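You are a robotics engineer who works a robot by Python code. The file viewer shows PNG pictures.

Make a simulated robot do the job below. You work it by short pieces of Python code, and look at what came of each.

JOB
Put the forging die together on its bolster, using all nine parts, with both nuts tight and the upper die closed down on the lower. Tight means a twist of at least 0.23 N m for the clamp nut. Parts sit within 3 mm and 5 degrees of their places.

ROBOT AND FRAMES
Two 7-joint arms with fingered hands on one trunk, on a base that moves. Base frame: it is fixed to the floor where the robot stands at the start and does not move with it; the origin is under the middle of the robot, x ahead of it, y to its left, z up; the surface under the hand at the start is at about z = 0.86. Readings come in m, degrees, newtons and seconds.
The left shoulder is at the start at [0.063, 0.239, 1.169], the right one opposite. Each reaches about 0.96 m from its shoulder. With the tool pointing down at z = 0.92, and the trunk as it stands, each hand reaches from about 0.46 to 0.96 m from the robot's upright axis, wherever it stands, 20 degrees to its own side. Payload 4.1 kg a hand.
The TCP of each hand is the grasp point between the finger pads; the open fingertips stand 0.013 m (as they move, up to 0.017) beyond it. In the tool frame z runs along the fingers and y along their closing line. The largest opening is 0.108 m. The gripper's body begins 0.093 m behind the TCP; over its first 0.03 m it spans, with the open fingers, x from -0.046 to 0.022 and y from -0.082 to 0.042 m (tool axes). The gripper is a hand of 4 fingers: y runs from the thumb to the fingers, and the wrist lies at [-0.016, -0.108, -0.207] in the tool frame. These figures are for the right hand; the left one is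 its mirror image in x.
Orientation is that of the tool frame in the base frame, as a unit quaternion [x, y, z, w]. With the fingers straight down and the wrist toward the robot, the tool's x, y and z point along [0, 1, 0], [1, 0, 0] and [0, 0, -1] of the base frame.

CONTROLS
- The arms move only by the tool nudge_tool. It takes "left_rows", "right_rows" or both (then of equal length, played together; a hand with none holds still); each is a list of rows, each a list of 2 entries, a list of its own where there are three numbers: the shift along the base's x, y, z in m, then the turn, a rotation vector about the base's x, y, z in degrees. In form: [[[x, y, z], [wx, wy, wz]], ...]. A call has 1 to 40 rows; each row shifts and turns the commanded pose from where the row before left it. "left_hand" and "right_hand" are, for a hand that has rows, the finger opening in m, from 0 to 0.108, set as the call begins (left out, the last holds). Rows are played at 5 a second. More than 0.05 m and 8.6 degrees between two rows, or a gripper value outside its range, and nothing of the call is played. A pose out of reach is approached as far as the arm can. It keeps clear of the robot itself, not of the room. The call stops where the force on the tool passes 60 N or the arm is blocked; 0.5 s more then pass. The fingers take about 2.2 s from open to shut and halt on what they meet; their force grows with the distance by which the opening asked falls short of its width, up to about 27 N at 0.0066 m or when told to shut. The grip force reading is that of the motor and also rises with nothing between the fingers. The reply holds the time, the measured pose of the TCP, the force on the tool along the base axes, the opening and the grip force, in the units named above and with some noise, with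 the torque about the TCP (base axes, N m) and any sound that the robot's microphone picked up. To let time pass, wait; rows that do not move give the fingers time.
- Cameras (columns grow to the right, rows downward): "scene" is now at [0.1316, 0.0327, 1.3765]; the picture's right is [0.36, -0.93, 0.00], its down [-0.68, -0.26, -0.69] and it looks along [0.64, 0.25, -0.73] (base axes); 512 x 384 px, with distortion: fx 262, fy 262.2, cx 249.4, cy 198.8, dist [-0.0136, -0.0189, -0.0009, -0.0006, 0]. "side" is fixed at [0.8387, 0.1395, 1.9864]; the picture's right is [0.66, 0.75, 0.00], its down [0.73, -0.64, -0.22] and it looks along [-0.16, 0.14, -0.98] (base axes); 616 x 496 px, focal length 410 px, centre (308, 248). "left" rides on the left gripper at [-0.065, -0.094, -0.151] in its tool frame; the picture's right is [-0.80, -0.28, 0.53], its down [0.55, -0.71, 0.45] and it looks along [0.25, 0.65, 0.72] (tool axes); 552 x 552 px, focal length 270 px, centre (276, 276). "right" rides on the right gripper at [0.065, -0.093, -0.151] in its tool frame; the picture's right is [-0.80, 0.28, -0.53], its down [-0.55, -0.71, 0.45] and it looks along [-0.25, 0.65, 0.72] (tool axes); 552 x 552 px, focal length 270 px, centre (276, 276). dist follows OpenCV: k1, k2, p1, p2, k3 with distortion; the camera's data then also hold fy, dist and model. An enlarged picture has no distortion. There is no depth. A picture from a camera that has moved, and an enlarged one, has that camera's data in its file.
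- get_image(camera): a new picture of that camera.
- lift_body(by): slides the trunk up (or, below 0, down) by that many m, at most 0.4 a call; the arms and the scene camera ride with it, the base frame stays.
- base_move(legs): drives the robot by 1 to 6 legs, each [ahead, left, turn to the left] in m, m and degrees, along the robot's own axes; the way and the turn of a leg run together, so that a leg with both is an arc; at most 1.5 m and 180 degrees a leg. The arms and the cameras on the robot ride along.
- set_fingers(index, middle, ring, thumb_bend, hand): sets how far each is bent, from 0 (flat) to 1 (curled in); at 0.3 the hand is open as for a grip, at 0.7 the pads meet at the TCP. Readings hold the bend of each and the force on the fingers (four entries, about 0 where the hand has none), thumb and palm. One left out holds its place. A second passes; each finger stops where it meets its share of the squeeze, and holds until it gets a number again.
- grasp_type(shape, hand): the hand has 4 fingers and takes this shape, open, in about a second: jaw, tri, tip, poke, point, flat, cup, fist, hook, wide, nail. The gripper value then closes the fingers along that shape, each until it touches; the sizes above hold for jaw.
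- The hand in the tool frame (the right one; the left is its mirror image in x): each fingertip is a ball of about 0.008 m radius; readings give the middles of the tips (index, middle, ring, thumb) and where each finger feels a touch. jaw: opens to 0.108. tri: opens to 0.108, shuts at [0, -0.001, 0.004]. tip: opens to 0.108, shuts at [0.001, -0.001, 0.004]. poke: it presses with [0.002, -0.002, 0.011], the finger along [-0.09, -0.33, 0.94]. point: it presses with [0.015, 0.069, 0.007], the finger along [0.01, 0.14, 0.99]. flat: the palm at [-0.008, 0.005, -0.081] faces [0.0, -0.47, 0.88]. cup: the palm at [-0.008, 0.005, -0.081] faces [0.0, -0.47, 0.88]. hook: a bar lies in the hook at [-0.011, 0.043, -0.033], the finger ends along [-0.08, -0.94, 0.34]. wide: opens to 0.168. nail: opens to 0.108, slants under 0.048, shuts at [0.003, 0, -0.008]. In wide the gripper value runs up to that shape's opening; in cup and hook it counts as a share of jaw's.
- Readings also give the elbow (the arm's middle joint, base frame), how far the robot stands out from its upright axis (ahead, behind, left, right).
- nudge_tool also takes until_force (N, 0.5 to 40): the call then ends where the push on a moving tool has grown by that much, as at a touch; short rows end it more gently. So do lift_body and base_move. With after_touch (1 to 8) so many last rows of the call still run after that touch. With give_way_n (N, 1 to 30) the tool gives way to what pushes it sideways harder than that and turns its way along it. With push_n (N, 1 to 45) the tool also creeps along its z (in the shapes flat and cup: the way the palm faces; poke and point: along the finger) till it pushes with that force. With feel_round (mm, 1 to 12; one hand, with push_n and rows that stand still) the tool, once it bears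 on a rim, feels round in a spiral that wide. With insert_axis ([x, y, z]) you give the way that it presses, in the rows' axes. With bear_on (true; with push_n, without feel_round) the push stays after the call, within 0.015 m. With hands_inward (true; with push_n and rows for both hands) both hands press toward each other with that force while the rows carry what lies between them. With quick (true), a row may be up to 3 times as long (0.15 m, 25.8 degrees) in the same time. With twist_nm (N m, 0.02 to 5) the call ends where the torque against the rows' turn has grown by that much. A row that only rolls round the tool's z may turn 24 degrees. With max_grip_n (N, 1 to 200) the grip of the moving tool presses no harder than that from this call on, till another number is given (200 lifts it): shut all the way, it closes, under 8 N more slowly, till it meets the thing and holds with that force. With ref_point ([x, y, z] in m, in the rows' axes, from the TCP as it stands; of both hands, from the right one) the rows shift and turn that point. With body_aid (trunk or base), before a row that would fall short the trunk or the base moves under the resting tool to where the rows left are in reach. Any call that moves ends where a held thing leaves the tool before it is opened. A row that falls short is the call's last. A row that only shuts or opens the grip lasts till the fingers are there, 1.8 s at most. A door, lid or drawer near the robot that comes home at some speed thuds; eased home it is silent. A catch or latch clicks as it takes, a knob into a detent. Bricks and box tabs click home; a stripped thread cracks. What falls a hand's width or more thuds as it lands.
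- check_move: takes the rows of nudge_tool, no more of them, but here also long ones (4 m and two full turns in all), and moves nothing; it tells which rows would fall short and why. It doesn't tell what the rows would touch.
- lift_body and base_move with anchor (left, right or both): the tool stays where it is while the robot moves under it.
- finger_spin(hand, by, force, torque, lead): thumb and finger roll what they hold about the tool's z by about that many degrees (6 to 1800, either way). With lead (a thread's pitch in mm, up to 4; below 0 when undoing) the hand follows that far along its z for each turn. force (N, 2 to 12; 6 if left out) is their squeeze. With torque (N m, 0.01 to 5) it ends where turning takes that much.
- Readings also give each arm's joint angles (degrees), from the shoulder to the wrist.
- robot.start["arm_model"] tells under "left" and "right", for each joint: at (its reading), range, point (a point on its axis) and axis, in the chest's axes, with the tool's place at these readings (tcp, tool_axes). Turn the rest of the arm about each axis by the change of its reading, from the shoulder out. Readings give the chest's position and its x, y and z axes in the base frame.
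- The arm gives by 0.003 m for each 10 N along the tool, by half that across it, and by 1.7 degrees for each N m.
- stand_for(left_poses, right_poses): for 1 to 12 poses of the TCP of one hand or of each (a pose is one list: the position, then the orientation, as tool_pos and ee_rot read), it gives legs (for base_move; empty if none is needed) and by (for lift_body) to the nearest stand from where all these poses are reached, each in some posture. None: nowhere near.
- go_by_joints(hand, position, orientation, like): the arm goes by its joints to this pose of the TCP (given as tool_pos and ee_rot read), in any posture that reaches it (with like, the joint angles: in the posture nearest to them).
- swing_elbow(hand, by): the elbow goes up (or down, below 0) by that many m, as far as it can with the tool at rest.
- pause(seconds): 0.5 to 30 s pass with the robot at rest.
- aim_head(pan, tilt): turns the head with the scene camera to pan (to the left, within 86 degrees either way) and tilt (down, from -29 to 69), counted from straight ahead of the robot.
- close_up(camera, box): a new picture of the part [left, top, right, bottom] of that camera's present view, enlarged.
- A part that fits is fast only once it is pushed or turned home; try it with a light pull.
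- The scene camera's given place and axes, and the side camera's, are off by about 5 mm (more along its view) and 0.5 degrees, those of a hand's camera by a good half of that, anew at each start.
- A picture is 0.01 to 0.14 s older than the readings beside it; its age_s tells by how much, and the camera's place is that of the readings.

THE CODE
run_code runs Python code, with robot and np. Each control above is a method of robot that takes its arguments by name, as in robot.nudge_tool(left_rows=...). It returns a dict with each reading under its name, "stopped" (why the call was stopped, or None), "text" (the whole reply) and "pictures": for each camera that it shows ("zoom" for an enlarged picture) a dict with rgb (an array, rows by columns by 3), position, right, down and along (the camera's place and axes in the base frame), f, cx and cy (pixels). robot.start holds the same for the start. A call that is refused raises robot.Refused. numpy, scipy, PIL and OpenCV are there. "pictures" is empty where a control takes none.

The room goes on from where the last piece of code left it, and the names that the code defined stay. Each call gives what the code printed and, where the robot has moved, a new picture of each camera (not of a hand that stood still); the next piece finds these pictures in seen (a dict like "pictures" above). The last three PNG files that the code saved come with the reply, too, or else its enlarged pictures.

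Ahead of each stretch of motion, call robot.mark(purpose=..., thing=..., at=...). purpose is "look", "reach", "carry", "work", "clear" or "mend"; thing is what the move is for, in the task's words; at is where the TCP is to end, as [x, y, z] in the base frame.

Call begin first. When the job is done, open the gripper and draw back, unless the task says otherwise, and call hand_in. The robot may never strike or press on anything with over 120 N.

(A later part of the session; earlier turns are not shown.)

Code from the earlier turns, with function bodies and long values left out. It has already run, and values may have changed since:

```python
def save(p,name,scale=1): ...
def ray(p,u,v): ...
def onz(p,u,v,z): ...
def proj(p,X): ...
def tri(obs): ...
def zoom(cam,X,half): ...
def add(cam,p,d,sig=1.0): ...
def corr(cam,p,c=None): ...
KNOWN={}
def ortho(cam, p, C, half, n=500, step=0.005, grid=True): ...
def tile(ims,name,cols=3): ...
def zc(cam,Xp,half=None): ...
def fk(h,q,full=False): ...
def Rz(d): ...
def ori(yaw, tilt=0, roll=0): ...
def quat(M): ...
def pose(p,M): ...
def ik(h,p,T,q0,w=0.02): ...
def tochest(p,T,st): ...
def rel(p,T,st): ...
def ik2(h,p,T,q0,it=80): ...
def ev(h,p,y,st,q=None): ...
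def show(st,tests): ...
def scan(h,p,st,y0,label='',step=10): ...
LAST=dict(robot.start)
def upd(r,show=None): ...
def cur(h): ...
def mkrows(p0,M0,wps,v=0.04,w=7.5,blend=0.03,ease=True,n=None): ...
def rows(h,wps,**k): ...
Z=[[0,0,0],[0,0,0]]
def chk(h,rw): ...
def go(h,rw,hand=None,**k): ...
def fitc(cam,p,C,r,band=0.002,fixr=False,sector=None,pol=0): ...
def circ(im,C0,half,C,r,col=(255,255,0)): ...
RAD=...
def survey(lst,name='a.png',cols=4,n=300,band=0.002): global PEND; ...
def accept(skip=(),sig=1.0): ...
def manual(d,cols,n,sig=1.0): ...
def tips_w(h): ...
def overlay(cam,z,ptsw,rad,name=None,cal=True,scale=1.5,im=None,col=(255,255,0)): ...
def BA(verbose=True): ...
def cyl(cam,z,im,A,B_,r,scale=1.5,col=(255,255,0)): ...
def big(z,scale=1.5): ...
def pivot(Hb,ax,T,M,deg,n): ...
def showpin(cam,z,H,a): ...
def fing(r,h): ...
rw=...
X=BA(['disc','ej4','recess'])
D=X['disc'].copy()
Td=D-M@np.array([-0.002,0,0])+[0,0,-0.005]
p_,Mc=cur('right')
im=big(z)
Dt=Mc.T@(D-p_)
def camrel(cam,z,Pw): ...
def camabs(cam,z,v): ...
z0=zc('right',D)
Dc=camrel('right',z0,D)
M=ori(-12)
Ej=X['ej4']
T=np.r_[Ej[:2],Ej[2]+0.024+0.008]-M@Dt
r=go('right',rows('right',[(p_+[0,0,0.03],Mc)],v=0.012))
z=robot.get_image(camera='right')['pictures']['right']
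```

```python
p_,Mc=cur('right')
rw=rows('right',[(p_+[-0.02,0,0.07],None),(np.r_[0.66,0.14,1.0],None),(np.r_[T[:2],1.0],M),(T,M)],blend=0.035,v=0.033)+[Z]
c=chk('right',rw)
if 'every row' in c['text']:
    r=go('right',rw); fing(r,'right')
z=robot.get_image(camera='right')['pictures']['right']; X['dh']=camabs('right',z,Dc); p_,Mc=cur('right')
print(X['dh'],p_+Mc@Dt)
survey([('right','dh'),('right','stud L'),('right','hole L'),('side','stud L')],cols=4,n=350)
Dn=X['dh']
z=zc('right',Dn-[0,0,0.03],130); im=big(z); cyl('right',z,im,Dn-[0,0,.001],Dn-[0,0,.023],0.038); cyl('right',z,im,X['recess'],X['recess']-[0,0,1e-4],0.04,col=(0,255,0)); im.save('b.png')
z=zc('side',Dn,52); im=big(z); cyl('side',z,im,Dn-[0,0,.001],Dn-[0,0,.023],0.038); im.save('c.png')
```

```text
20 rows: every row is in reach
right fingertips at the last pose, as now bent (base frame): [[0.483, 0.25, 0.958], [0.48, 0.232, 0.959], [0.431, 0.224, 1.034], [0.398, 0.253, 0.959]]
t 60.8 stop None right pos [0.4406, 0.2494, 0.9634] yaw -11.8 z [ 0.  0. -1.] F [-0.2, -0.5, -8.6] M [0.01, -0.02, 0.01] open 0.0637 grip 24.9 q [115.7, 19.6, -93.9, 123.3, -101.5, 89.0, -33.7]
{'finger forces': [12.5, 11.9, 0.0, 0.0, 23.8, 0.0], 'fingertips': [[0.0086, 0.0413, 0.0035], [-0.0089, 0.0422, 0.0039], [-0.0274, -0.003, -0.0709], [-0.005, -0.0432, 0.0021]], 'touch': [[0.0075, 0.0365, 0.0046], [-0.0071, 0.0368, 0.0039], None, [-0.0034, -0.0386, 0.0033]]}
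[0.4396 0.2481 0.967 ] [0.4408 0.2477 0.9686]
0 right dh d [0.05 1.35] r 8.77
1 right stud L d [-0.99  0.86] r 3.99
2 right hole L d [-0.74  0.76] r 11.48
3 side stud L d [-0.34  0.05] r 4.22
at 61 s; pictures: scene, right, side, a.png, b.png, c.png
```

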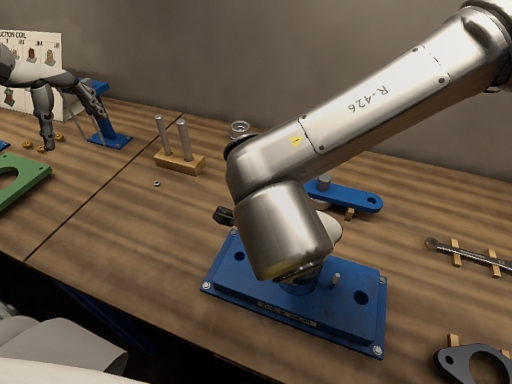

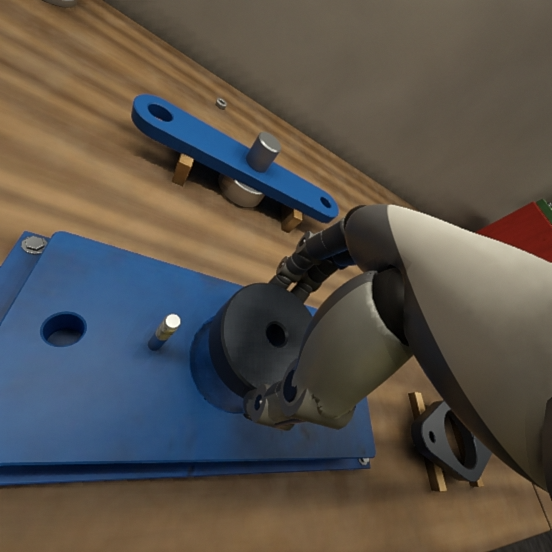

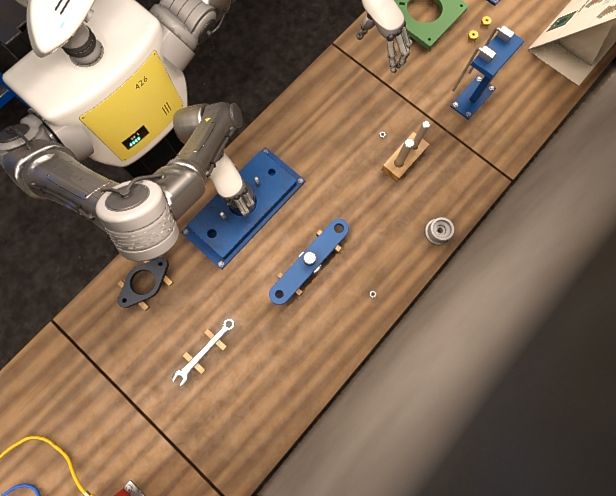

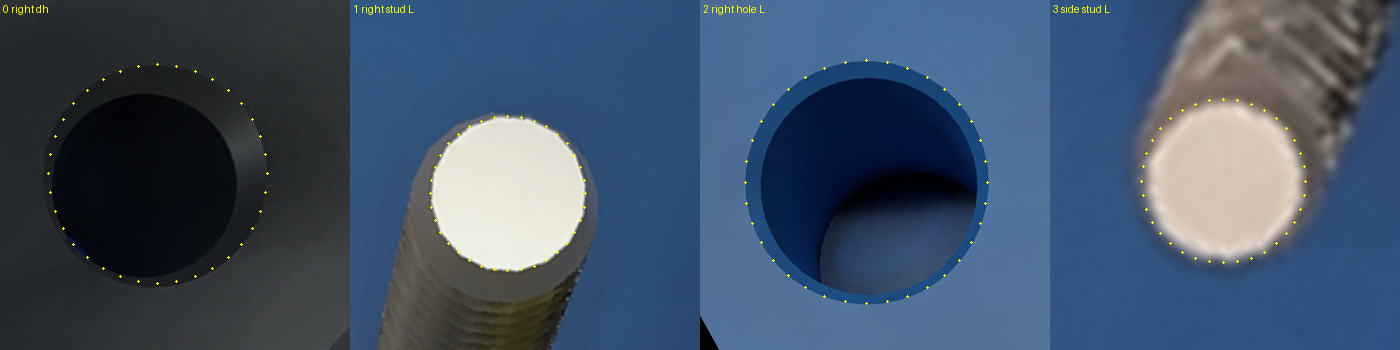

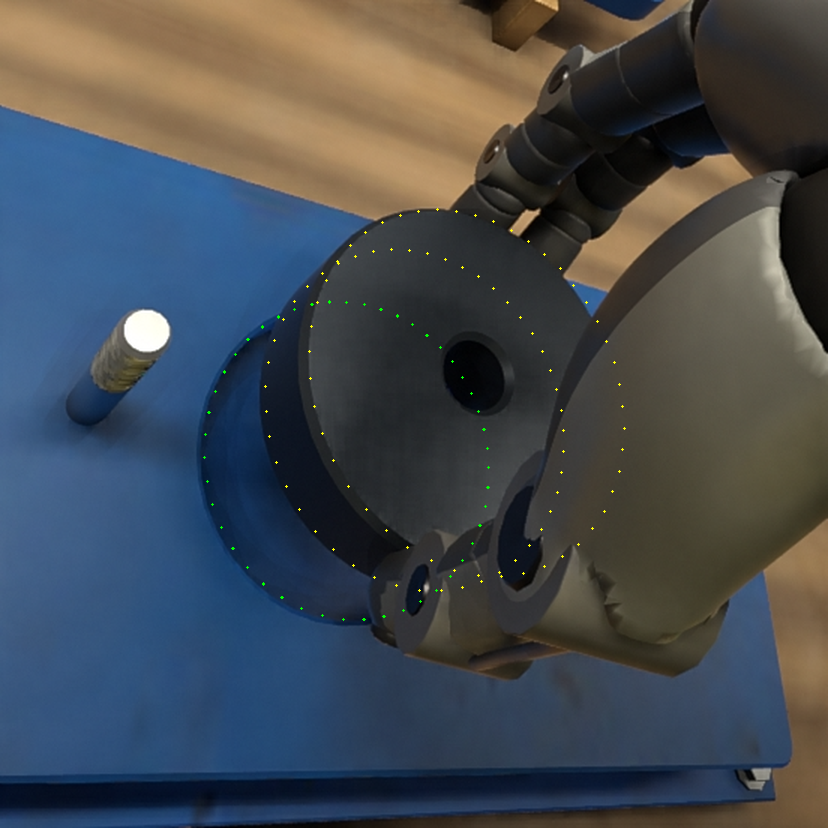

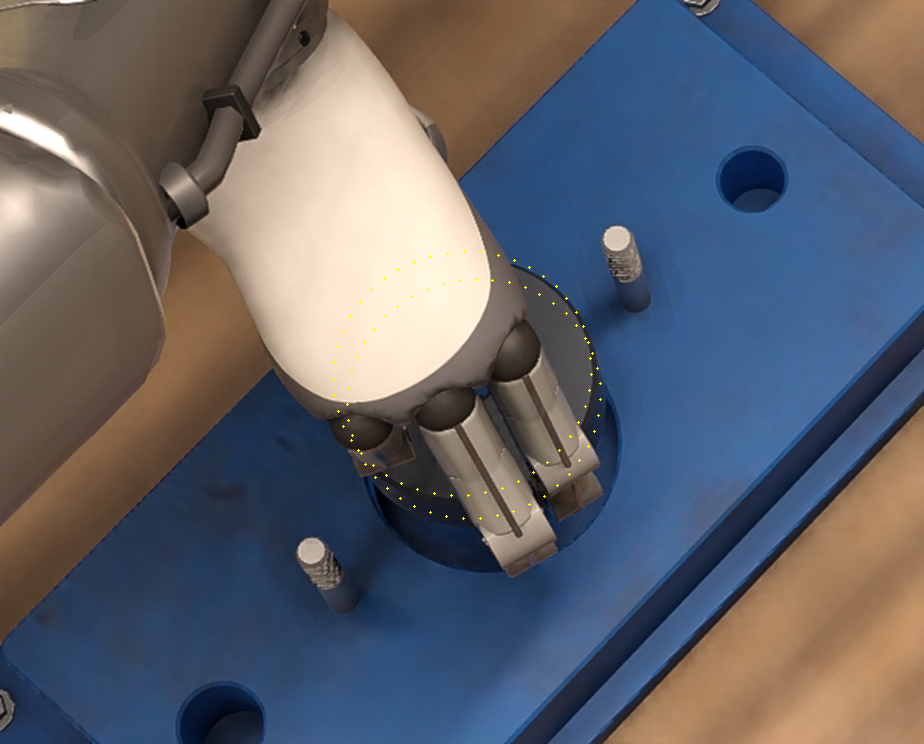

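```python
rw=[[[0,-0.0027,-0.002],[0,0,0]],[[0,0,-0.003],[0,0,0]]]+[[[0,0,-0.005],[0,0,0]]]*9
r=go('right',rw,until_force=6); fing(r,'right')
p_,Mc=cur('right'); Dn=p_+Mc@Dt; print('disc top',Dn)
z=zc('right',Dn-[0,0,0.01],130); im=big(z); cyl('right',z,im,Dn-[0,0,.001],Dn-[0,0,.023],0.038); im.save('b.png')
```

```text
t 63.6 stop stopped in row 11 (right hand): the force on the tool changed by as much as was asked; the commanded pose now lies on the row's line, as far along as the tool got right pos [0.4394, 0.2483, 0.9209] yaw -11.7 z [-0.001  0.002 -1.   ] F [-3.6, 0.5, -8.6] M [0.05, 0.04, -0.02] open 0.0638 grip 25.2 q [112.0, 16.3, -97.5, 122.8, -106.4, 88.4, -30.3]
{'finger forces': [11.8, 11.4, 0.1, 0.1, 25.8, 0.1], 'fingertips': [[0.0086, 0.0413, 0.0035], [-0.0093, 0.0408, 0.0039], [-0.0274, -0.003, -0.0709], [-0.005, -0.0432, 0.0021]], 'touch': [[0.009, 0.036, 0.0044], [-0.0084, 0.0372, 0.0039], None, [-0.0045, -0.0377, 0.0032]]}
disc top [0.4396 0.2466 0.926 ]
at 64 s; pictures: scene, right, side, b.png
```

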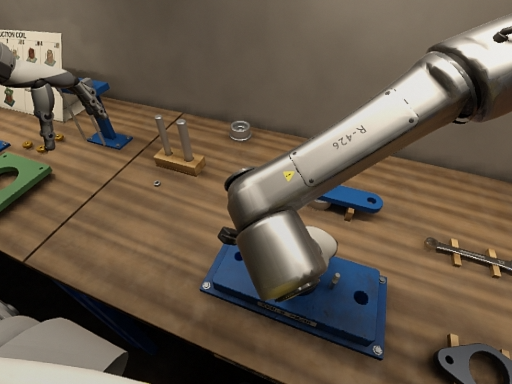

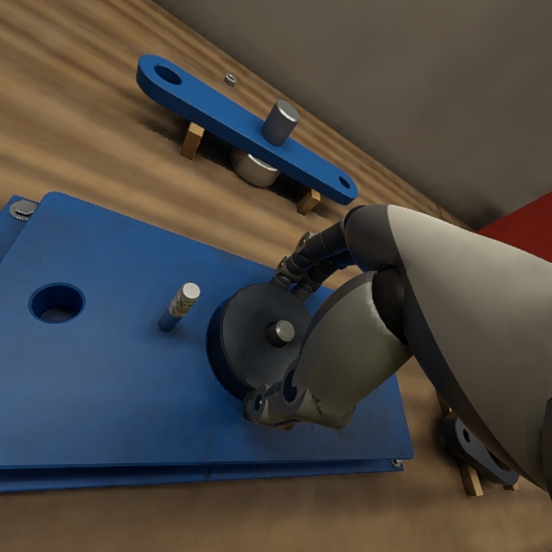

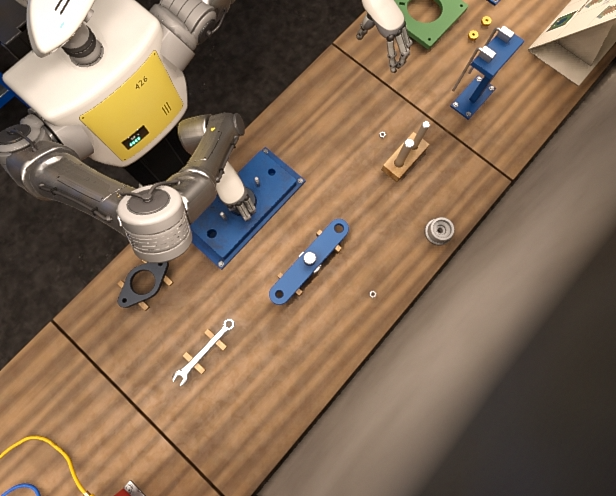

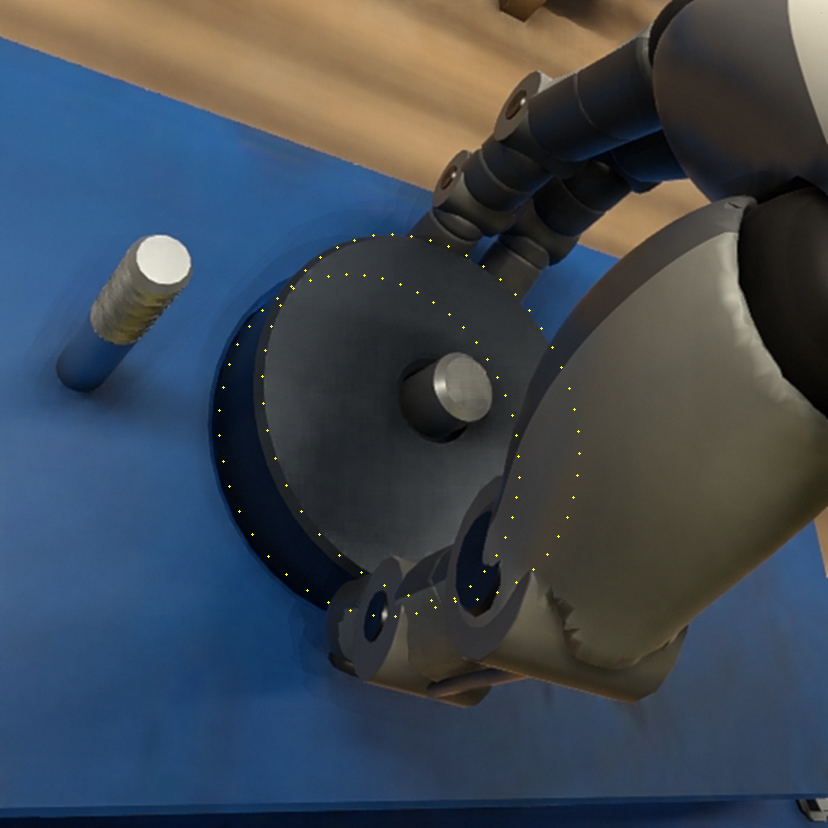

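```python
rw=[[[-0.0008,0,-0.001],[0,0,0]]]+[[[0,0,-0.002],[0,0,0]]]*4
r=go('right',rw,until_force=7); fing(r,'right')
p_,Mc=cur('right'); Dn=p_+Mc@Dt; print('disc top',Dn)
```

```text
t 65.3 stop stopped in row 5 (right hand): the force on the tool changed by as much as was asked; the commanded pose now lies on the row's line, as far along as the tool got right pos [0.4401, 0.2475, 0.9173] yaw -11.9 z [ 0.007 -0.005 -1.   ] F [-1.9, 2.0, -7.1] M [0.03, -0.02, 0.0] open 0.0625 grip 24.7 q [111.8, 15.4, -97.9, 122.6, -106.8, 88.8, -29.7]
{'finger forces': [12.0, 13.2, 0.1, 0.0, 25.0, 0.0], 'fingertips': [[0.0086, 0.0413, 0.0035], [-0.0093, 0.0408, 0.0039], [-0.0274, -0.003, -0.0709], [-0.005, -0.0432, 0.0021]], 'touch': [[0.0088, 0.0364, 0.0037], [-0.0084, 0.0364, 0.0049], None, [-0.0034, -0.0384, 0.0029]]}
disc top [0.4402 0.2458 0.9225]
at 65 s; pictures: scene, right, side
```

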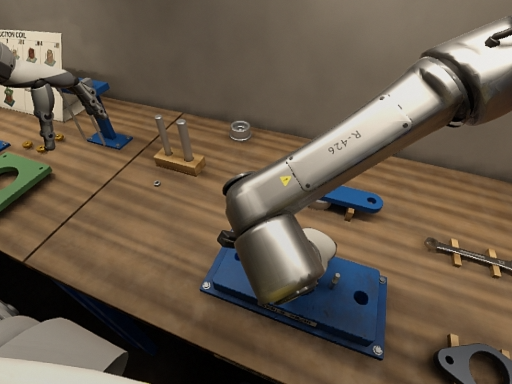

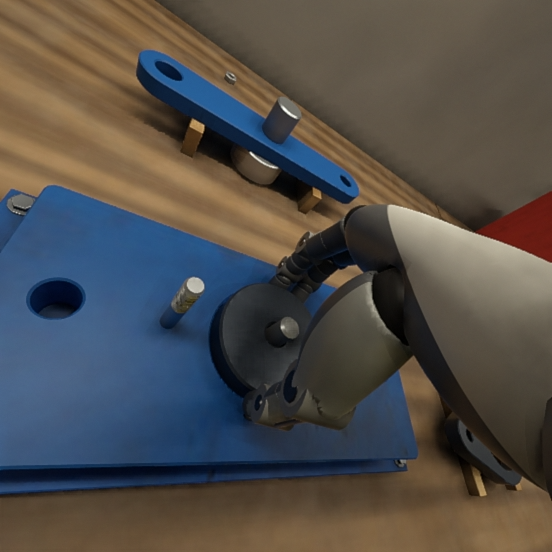

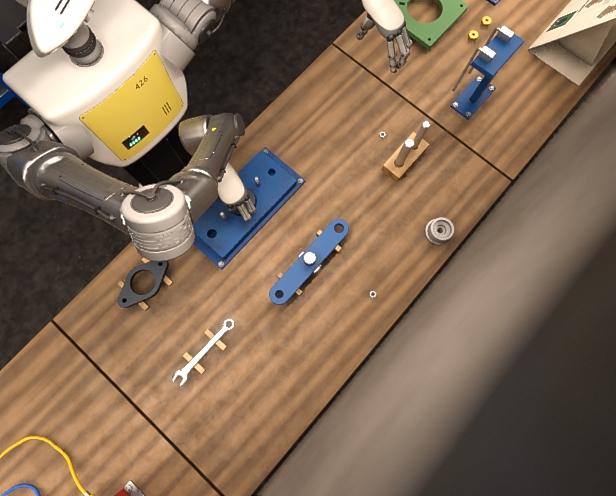

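```python
p_,Mc=cur('right')
Tp=np.array([0.50,-0.06,1.05])
robot.mark(purpose='clear',thing='backing disc',at=Tp.tolist())
rw=[[[0,0,0.001],[0,0,0]],[[0,0,0.001],[0,0,0]],Z,Z]+mkrows(p_+[0,0,.002],Mc,[(p_+[0,0,0.09],Mc),(Tp,ori(0))],blend=0.05)
c=chk('right',rw)
if 'every row' in c['text']: r=go('right',rw,hand=0.095); print(r['text'][-200:])
X['d2']=np.r_[X['recess'][:2],0.9165]; RAD['d2']=0.037
survey([('side','d2'),('scene','d2'),('side','ej4'),('scene','ej4')],cols=4,n=350)
z=zc('scene',X['d2'],43); save(z,'b.png',1.5)
```

```text
16 rows: right hand would fall short: row 12, 13, 14, 15 (row 12: joint 4 at its end (1 is at the shoulder); short by 0.017 m and 1.0 degrees; another posture of the arm reaches the last pose; with body_aid the robot looks for a place from which the rows are in reach)
right fingertips at the last pose, as now bent (base frame): [[0.541, -0.052, 1.045], [0.541, -0.07, 1.045], [0.496, -0.088, 1.12], [0.457, -0.066, 1.046]]
0 side d2 d [-0.26  0.7 ] r 37.24
1 scene d2 d [-0.55 -1.81] r 36.91
2 side ej4 d [ 2.78 -2.16] r 5.59
3 scene ej4 d [ 2.06 -2.45] r 5.49
at 65 s; pictures: scene, side, a.png, b.png
```

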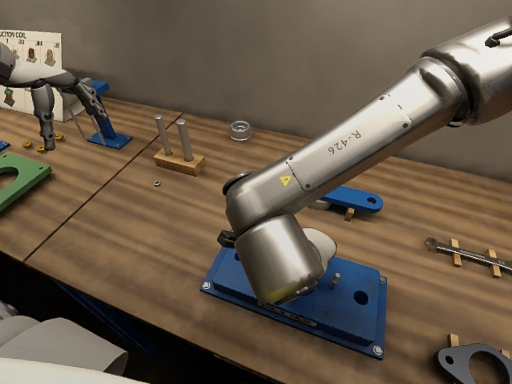

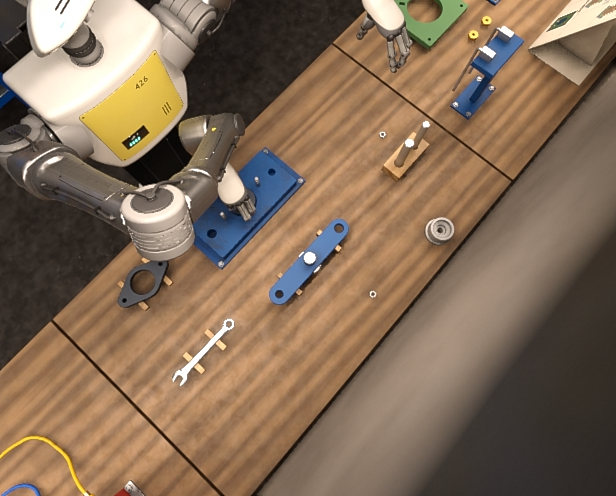

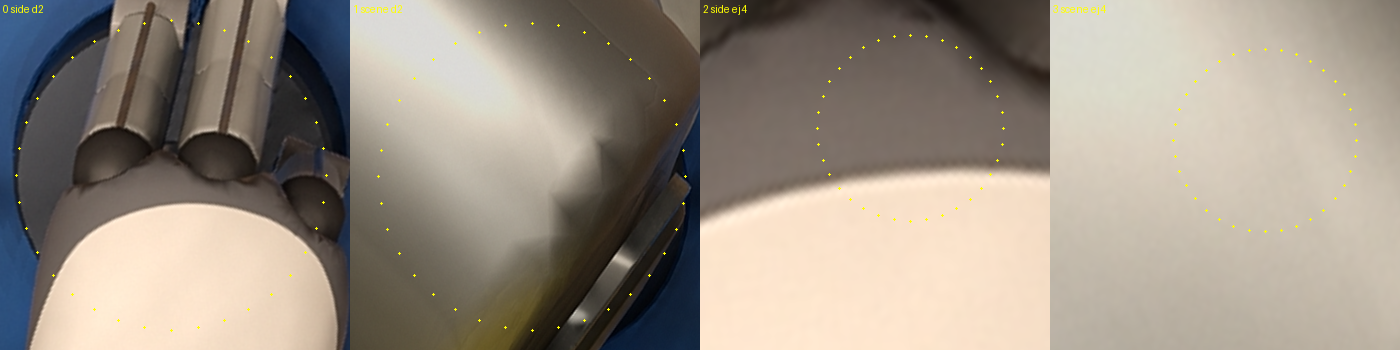

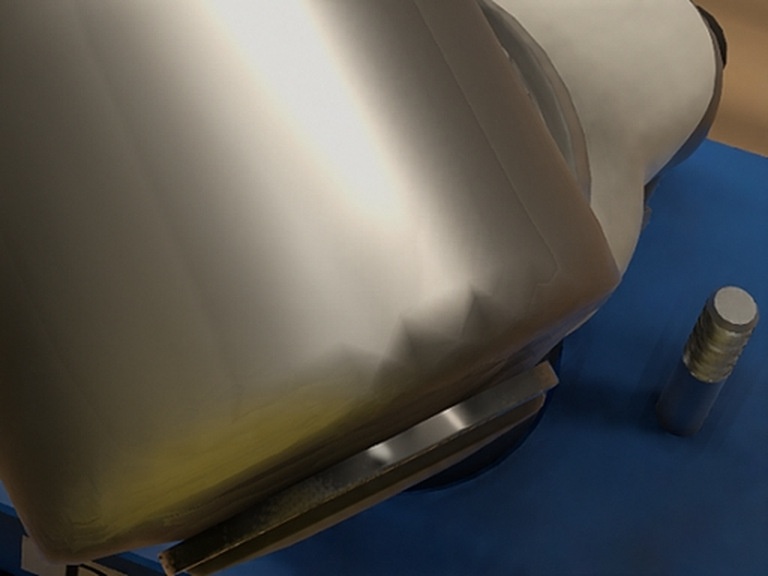

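```python
p_,Mc=cur('right')
Tp=np.array([0.57,-0.225,1.03])
rwR=[[[0,0,0.001],[0,0,0]],[[0,0,0.001],[0,0,0]],Z,Z]+mkrows(p_+[0,0,.002],Mc,[(p_+[0,0,0.09],Mc),(np.r_[0.57,0.1,1.02],None),(Tp,ori(7))],blend=0.06)
c=chk('right',rwR)
Di=X['die']; pl,Ml=cur('left'); print(Di,pl)
for yw in (-15,-30):
    rwL=mkrows(pl,Ml,[(np.r_[0.64,0.68,1.12],None),(Di+[-0.02,0,0.14],ori(yw)),(Di+[0,0,0.035],ori(yw))],blend=0.06); chk('left',rwL)
st=(0.0,0.0,0,0)
def track(h,q,wps,n=12):
    ch=np.array(LAST['chest position']); A=np.array(LAST['chest axes'])
    A=A if A[0,1]>0 or abs(A[0,1])<1e-3 else A
    out=[]
    for (pa,ya),(pb,yb) in zip(wps[:-1],wps[1:]):
        for t in np.linspace(0,1,n)[1:]:
            q,e,m=ik2(h,A@((1-t)*np.array(pa)+t*np.array(pb)-ch),A@ori((1-t)*ya+t*yb),q,12)
        print(pb,yb,np.round(q),'err %.1f marg %.0f'%(e,m))
    return q
track('left',np.array(LAST['left_joint angles']),[(pl,7),([.64,.68,1.12],7),(Di,-20),([.8,.55,1.02],-40),([.6,.33,1.02],-100),([.44,.246,1.02],-125),([.44,.246,.95],-125)])
```

```text
21 rows: every row is in reach
right fingertips at the last pose, as now bent (base frame): [[0.61, -0.212, 1.025], [0.612, -0.23, 1.025], [0.57, -0.254, 1.1], [0.528, -0.237, 1.026]]
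[0.8593 0.61   0.901 ] [0.4256 0.7308 1.0942]
16 rows: every row is in reach
left fingertips at the last pose, as now bent (base frame): [[0.915, 0.584, 0.934], [0.921, 0.602, 0.934], [0.926, 0.62, 0.938], [0.801, 0.631, 0.936]]
16 rows: every row is in reach
left fingertips at the last pose, as now bent (base frame): [[0.907, 0.571, 0.934], [0.917, 0.587, 0.934], [0.926, 0.602, 0.938], [0.809, 0.646, 0.936]]
[0.64, 0.68, 1.12] 7 [-39. 134.  35. 106.  99. -38.  41.] err 0.0 marg 13
[0.8593 0.61   0.901 ] -20 [-66. 147.  55.  58. 158. -26. -35.] err 335.5 marg 0
[0.8, 0.55, 1.02] -40 [-66. 147.  61.  63. 154. -43. -44.] err 191.8 marg 0
[0.6, 0.33, 1.02] -100 [-66. 147.  75.  99. 152. -52. -69.] err 113.3 marg 0
[0.44, 0.246, 1.02] -125 [-66. 147.  85. 124. 147. -49. -66.] err 93.7 marg 0
[0.44, 0.246, 0.95] -125 [-66. 147.  76. 126. 143. -40. -71.] err 128.8 marg 0
at 65 s; pictures: scene, side
```

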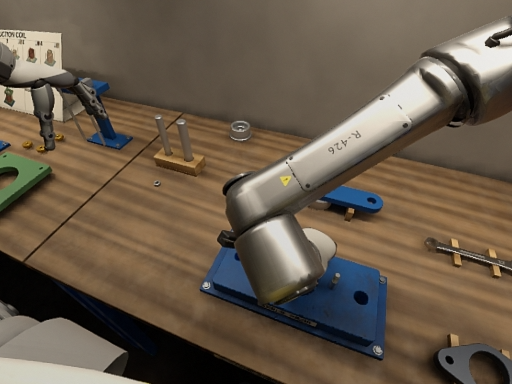

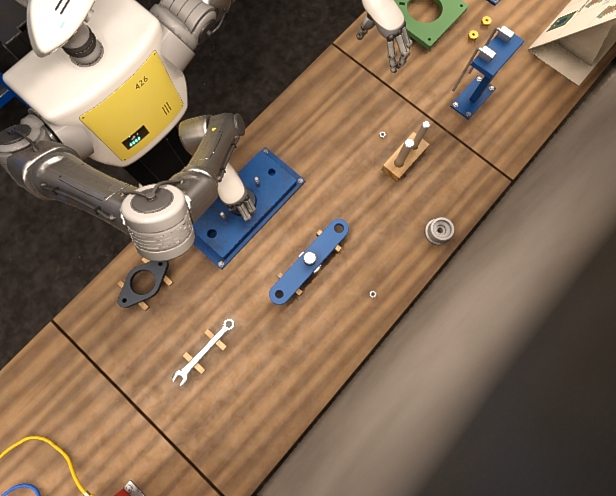

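```python
M=ori(-22); Tdie=Di-M@np.array([0.007,0,0])+[0,0,-0.009]
rwL=mkrows(pl,Ml,[(np.r_[0.64,0.69,1.125],None),(Tdie+[-0.02,0,0.16],M),(Tdie+[0,0,0.05],M)],blend=0.06,n=len(rwR))
c=robot.check_move(left_rows=rwL,right_rows=rwR); print(c['text'])
robot.mark(purpose='reach',thing='lower die',at=Tdie.tolist())
r=upd(robot.nudge_tool(left_rows=rwL,right_rows=rwR,right_hand=0.095,left_hand=0.09),'left'); upd(r,'right'); print(r['text'][-150:], r['left_elbow'])
survey([('side','d2'),('scene','d2'),('side','ej4'),('scene','ej4'),('left','die'),('left','nut far')],cols=3,n=400)
z=zc('scene',X['d2'],43); save(z,'b.png',1.5)
z=zc('left',Di,110); im=overlay('left',z,list(tips_w('left')),0.007); cyl('left',z,im,Di-[0,0,.001],Di-[0,0,.030],0.032);  cyl('left',z,im,Di-[0,0,.031],Di-[0,0,.039],0.038,col=(255,0,0)); im.save('c.png')
```

```text
every row is in reach
left fingertips at the last pose, as now bent (base frame): [[0.909, 0.571, 0.94], [0.917, 0.588, 0.94], [0.924, 0.605, 0.944], [0.802, 0.631, 0.942]]
right fingertips at the last pose, as now bent (base frame): [[0.61, -0.212, 1.025], [0.612, -0.23, 1.025], [0.57, -0.254, 1.1], [0.528, -0.237, 1.026]]
t 71.1 stop None left pos [0.8562, 0.6029, 0.9445] yaw -22.0 z [-0.001  0.002 -1.   ] F [0.7, -0.1, 0.1] M [0.01, 0.02, 0.02] open 0.0909 grip 0.0 q [62.5, 44.5, -36.4, 62.2, 70.1, -67.2, -9.2]
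t 71.1 stop None right pos [0.5712, -0.2248, 1.0284] yaw 7.0 z [-0.007 -0.002 -1.   ] F [-0.1, 0.4, 0.5] M [0.03, 0.01, 0.0] open 0.0955 grip 0.1 q [107.6, 119.8, -109.6, 121.7, -93.2, 50.0, -154.7]
tion: [0.0695, 0.1651, 1.1679]
chest axes: [[0.9925, 0.1222, -0.0037], [-0.1222, 0.9925, 0.0006], [0.0037, -0.0001, 1.0]]
head pan, tilt: [21.2, 46.3] [0.4176, 0.641, 1.0901]
0 side d2 d [-0.08  0.03] r 37.50
1 scene d2 d [-0.28  1.  ] r 37.46
2 side ej4 d [-0.18 -0.38] r 5.70
3 scene ej4 d [0.   0.62] r 5.62
4 left die d [ 1.96 -0.09] r 30.45
5 left nut far d [0.93 0.1 ] r 5.29
at 71 s; pictures: scene, right, left, side, a.png, b.png, c.png
```

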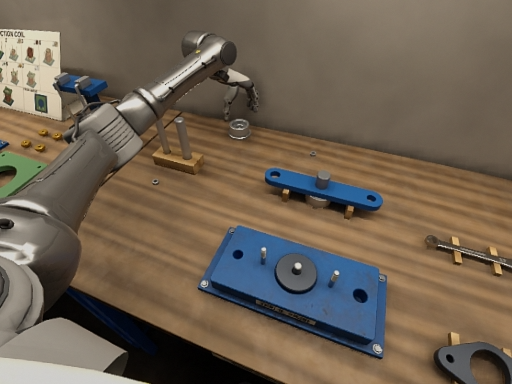

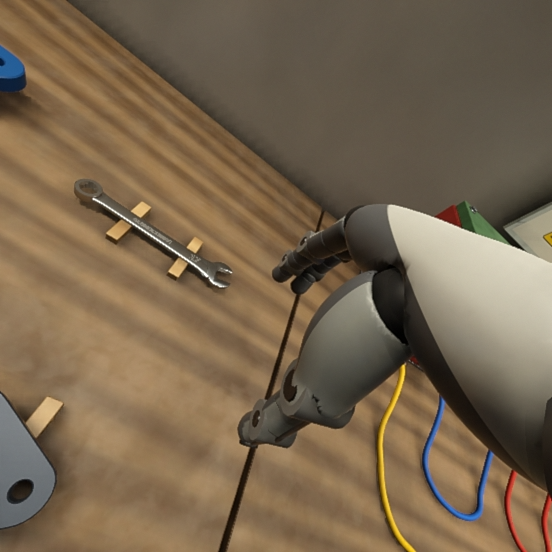

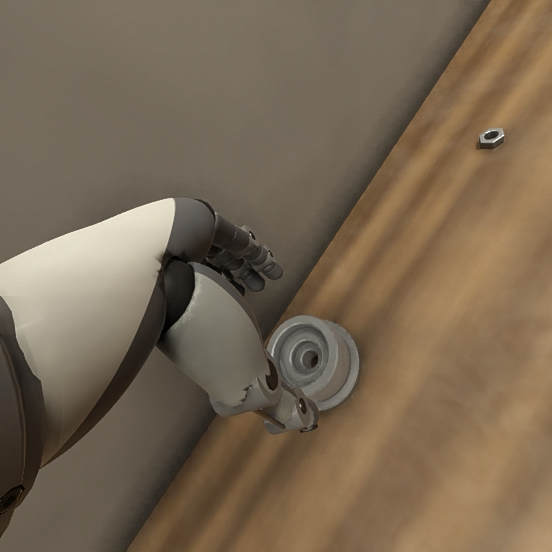

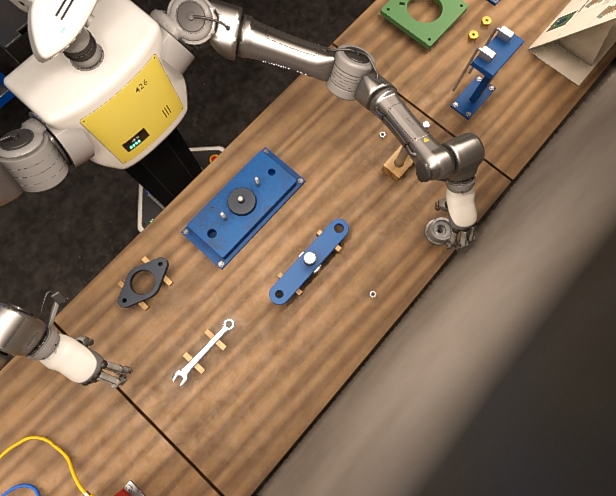

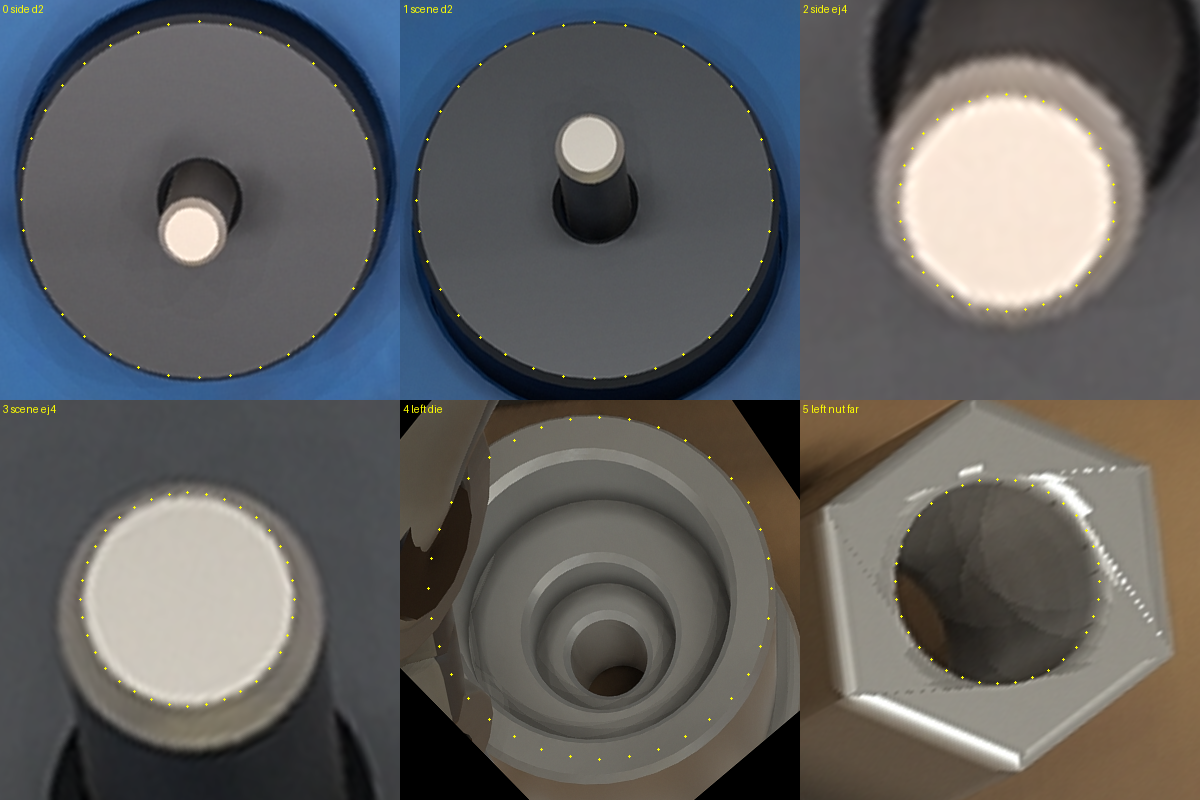

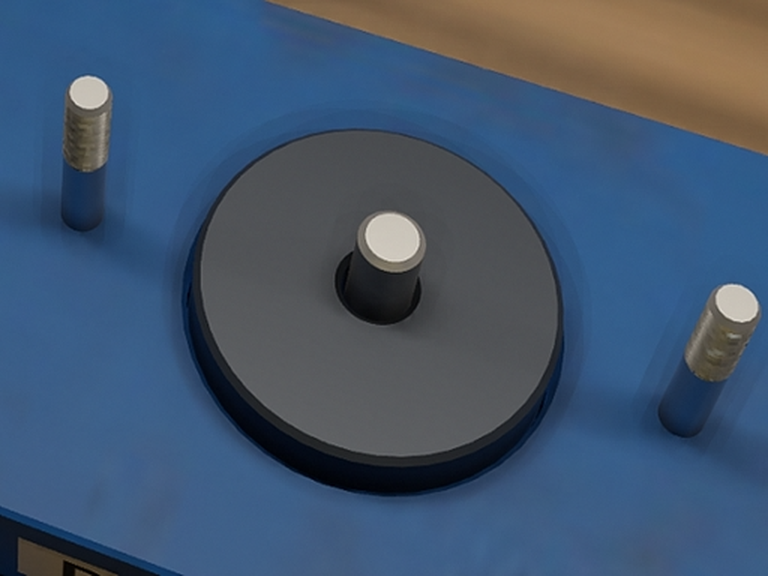

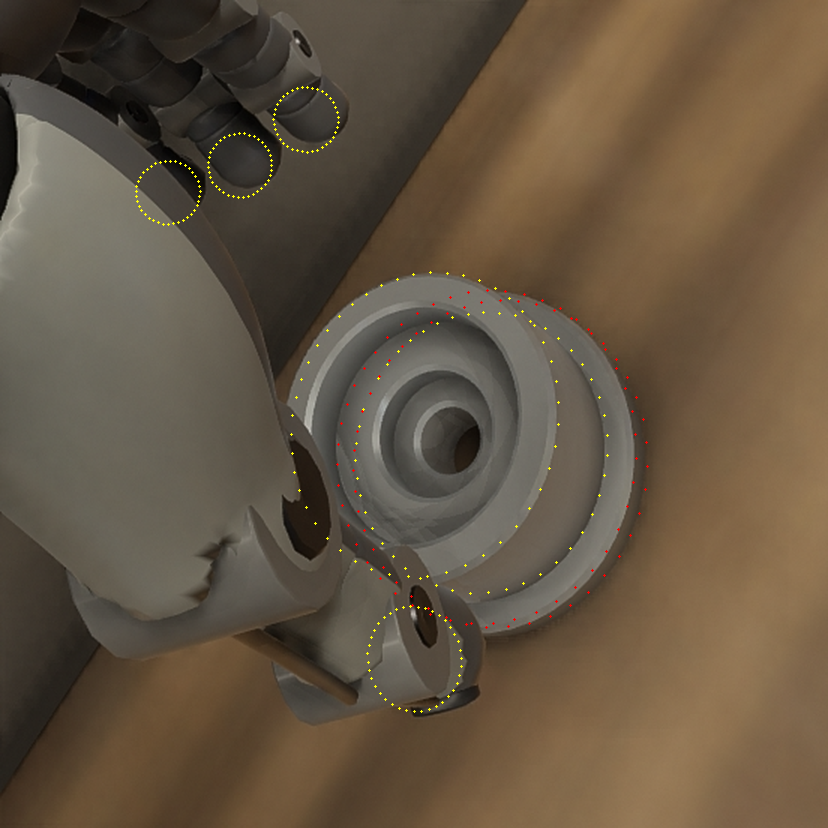

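```python
manual({4:(601,594),5:(997,583)},3,400,1.5)
tw=tips_w('left'); zl=zc('left',Di,110)
add('left',zl,{'li':(311/1.5,112/1.5),'lm':(246/1.5,157/1.5)},2); KNOWN['li']=(tw[0],0.0015); KNOWN['lm']=(tw[1],0.0015)
X=BA(['die','nut far','nut near','pil big','pil small'])
ch=np.array(LAST['chest position']); A=np.array(LAST['chest axes']); q=np.array(LAST['left_joint angles'])
_,_,P,Ax=fk('left',q,True); print(P@A+ch)
q2,e=ik('left',A@(Tdie-ch),A@M,q,w=1); _,_,P,Ax=fk('left',q2,True); Pw=P@A+ch; print(q2,Pw)
for k in ['pil big','pil small']:
    t=np.linspace(0,1,50)[:,None]; L=Pw[3]*(1-t)+Pw[5]*t; print(k,np.linalg.norm(L-X[k],axis=1).min())
z=robot.close_up(camera='scene',box=[90,20,290,170])['pictures']['zoom']; save(z,'a.png',1.8)
```

```text
scene [1.9 6.9 6.1] [-0.44 -0.37  0.24]
side [-3.6  2.2  2.7] [0.1  0.14 0.01]
left [-0.1  0.4  0.7] [-0.08 -0.09 -0.04]
right [-2.2 -0.9  5.3] [0.58 0.37 0.25]
die [0.8595 0.6105 0.901 ] [0.9 0.6 0.9]
nut far [0.8653 0.3502 0.8685] [0.7 0.5 0.8]
nut near [0.5378 0.6978 0.8685] [0.9 0.8 0.8]
pil big [0.6403 0.6573 1.0188] [0.9 0.7 0.8]
pil small [0.6319 0.7267 1.0188] [0.9 0.7 0.8]
rms 0.43 [('side', 'rt2', array([ 1. , -2.7]))]
[[0.1153 0.3353 1.1687]
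 [0.1258 0.4072 1.18  ]
 [0.2079 0.4821 1.1506]
 [0.421  0.6381 1.0949]
 [0.5306 0.6412 1.1072]
 [0.7591 0.6535 1.1547]
 [0.7899 0.6414 1.1108]]
[ 59.9518  41.9224 -37.0785  57.6443  69.8934 -62.47   -12.8605] [[0.1153 0.3353 1.1687]
 [0.1254 0.4073 1.1792]
 [0.2075 0.4794 1.1435]
 [0.4211 0.6282 1.0723]
 [0.5311 0.6361 1.0738]
 [0.7623 0.6591 1.0989]
 [0.7931 0.6467 1.055 ]]
pil big 0.07110166139526455
pil small 0.10586653478665177
at 71 s; pictures: a.png
```

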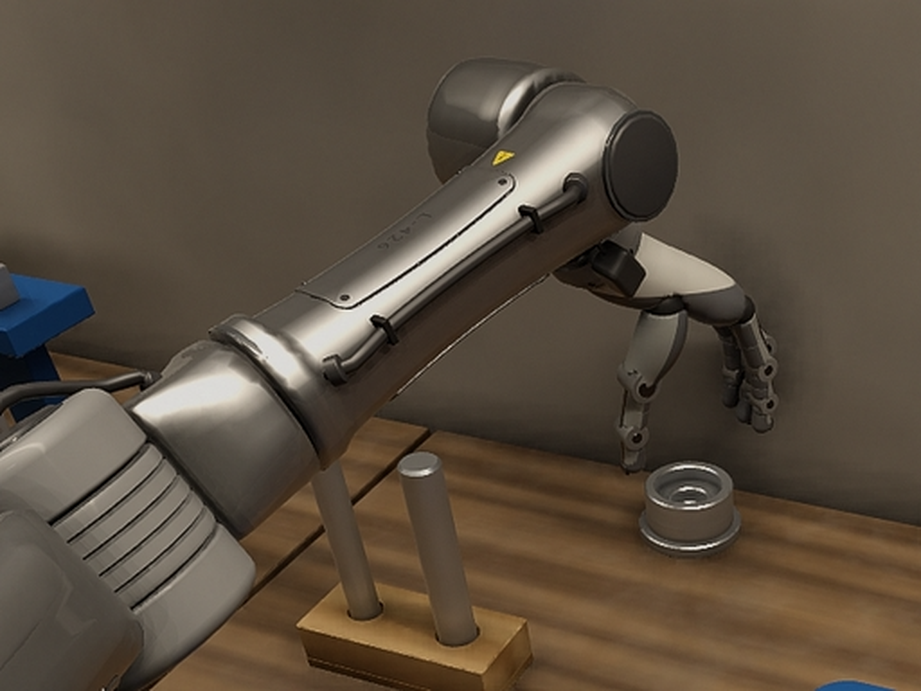

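```python
Di=X['die']; Tdie=Di-M@np.array([0.007,0,0])+[0,0,-0.009]
pl,Ml=cur('left'); Bc=X['recess']
for yw in (-90,-105,-120,-135):
    Mb=ori(yw); Tb=np.r_[Bc[:2],0.9475]+Mb@np.array([-0.007,0,0])
    rw=mkrows(pl,Ml,[(Tdie,M),(Tdie+[0,-0.01,0.10],M),(np.r_[0.68,0.40,1.03],ori(-70)),(Tb+[0,0,0.07],Mb),(Tb,Mb)],blend=0.02)
    print(yw); chk('left',rw)
```

```text
-90
21 rows: every row is in reach
left fingertips at the last pose, as now bent (base frame): [[0.425, 0.192, 0.941], [0.443, 0.192, 0.942], [0.46, 0.191, 0.946], [0.439, 0.298, 0.943]]
-105
21 rows: every row is in reach
left fingertips at the last pose, as now bent (base frame): [[0.411, 0.198, 0.942], [0.429, 0.193, 0.943], [0.445, 0.188, 0.947], [0.452, 0.297, 0.943]]
-120
21 rows: every row is in reach
left fingertips at the last pose, as now bent (base frame): [[0.4, 0.207, 0.941], [0.416, 0.198, 0.942], [0.43, 0.189, 0.946], [0.465, 0.292, 0.943]]
-135
23 rows: every row is in reach
left fingertips at the last pose, as now bent (base frame): [[0.392, 0.219, 0.942], [0.405, 0.206, 0.943], [0.416, 0.193, 0.947], [0.477, 0.284, 0.943]]
at 71 s; pictures: scene, side
```

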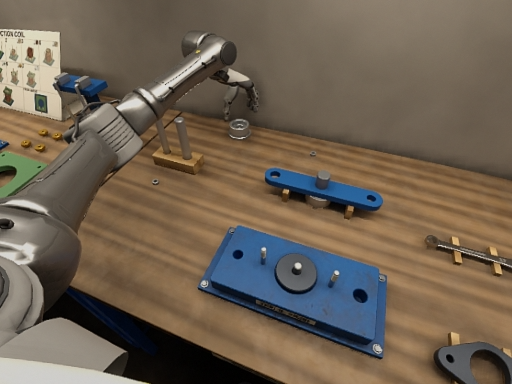

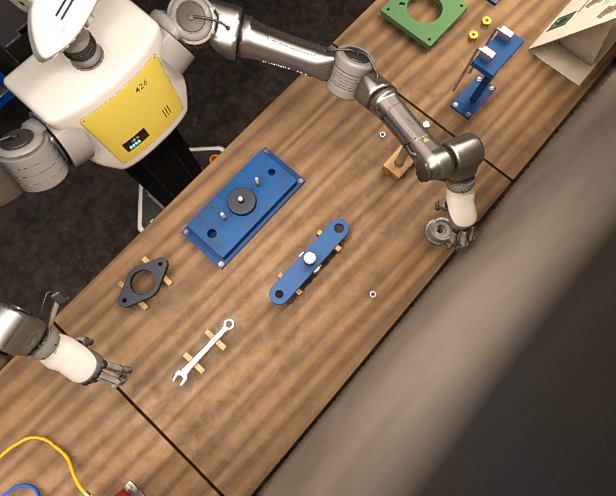

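```python
r=go('left',rows('left',[(Tdie+[0,0,0.025],M),(Tdie,M)],v=0.02),hand=0.086); print(r['left_elbow'])
r=go('left',[Z]*9,hand=0.0,max_grip_n=25); fing(r,'left')
p_,Mc=cur('left'); print(Mc.T@(Di-p_))
z=zc('left',Di,120); im=big(z); cyl('left',z,im,Di-[0,0,.001],Di-[0,0,.030],0.032); im.save('b.png')
z=zc('scene',Di,43); im=big(z); cyl('scene',z,im,Di-[0,0,.001],Di-[0,0,.030],0.032); im.save('c.png')
survey([('left','die')],cols=1,n=500)
```

```text
t 72.4 stop None left pos [0.856, 0.6039, 0.8909] yaw -22.2 z [-0.001  0.004 -1.   ] F [0.2, -0.8, -0.5] M [0.01, -0.03, -0.04] open 0.0862 grip 0.1 q [59.4, 42.3, -36.8, 59.7, 69.0, -63.0, -11.5]
[0.4197, 0.6341, 1.0665]
t 75.5 stop None left pos [0.8559, 0.6035, 0.8906] yaw -22.0 z [-0.005  0.004 -1.   ] F [-0.5, -0.6, -0.4] M [0.0, 0.1, 0.05] open 0.0505 grip 25.2 q [59.4, 42.2, -36.9, 59.6, 68.9, -63.1, -11.4]
{'mean force': [-0.3, -0.79, -0.04], 'finger forces': [12.3, 7.8, 3.9, 0.0, 24.8, 0.0], 'fingertips': [[-0.0096, 0.0308, 0.003], [0.0089, 0.037, 0.0039], [0.0278, 0.033, -0.0002], [0.0047, -0.0384, 0.0034]], 'touch': [[-0.0073, 0.0273, 0.003], [0.0108, 0.0321, 0.0033], [0.0251, 0.0278, 0.0009], [0.0043, -0.033, 0.0031]]}
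[ 0.0078  0.0006 -0.0104]
0 left die d [ 0.7  -1.98] r 30.48
at 76 s; pictures: scene, left, side, b.png, c.png, a.png
```

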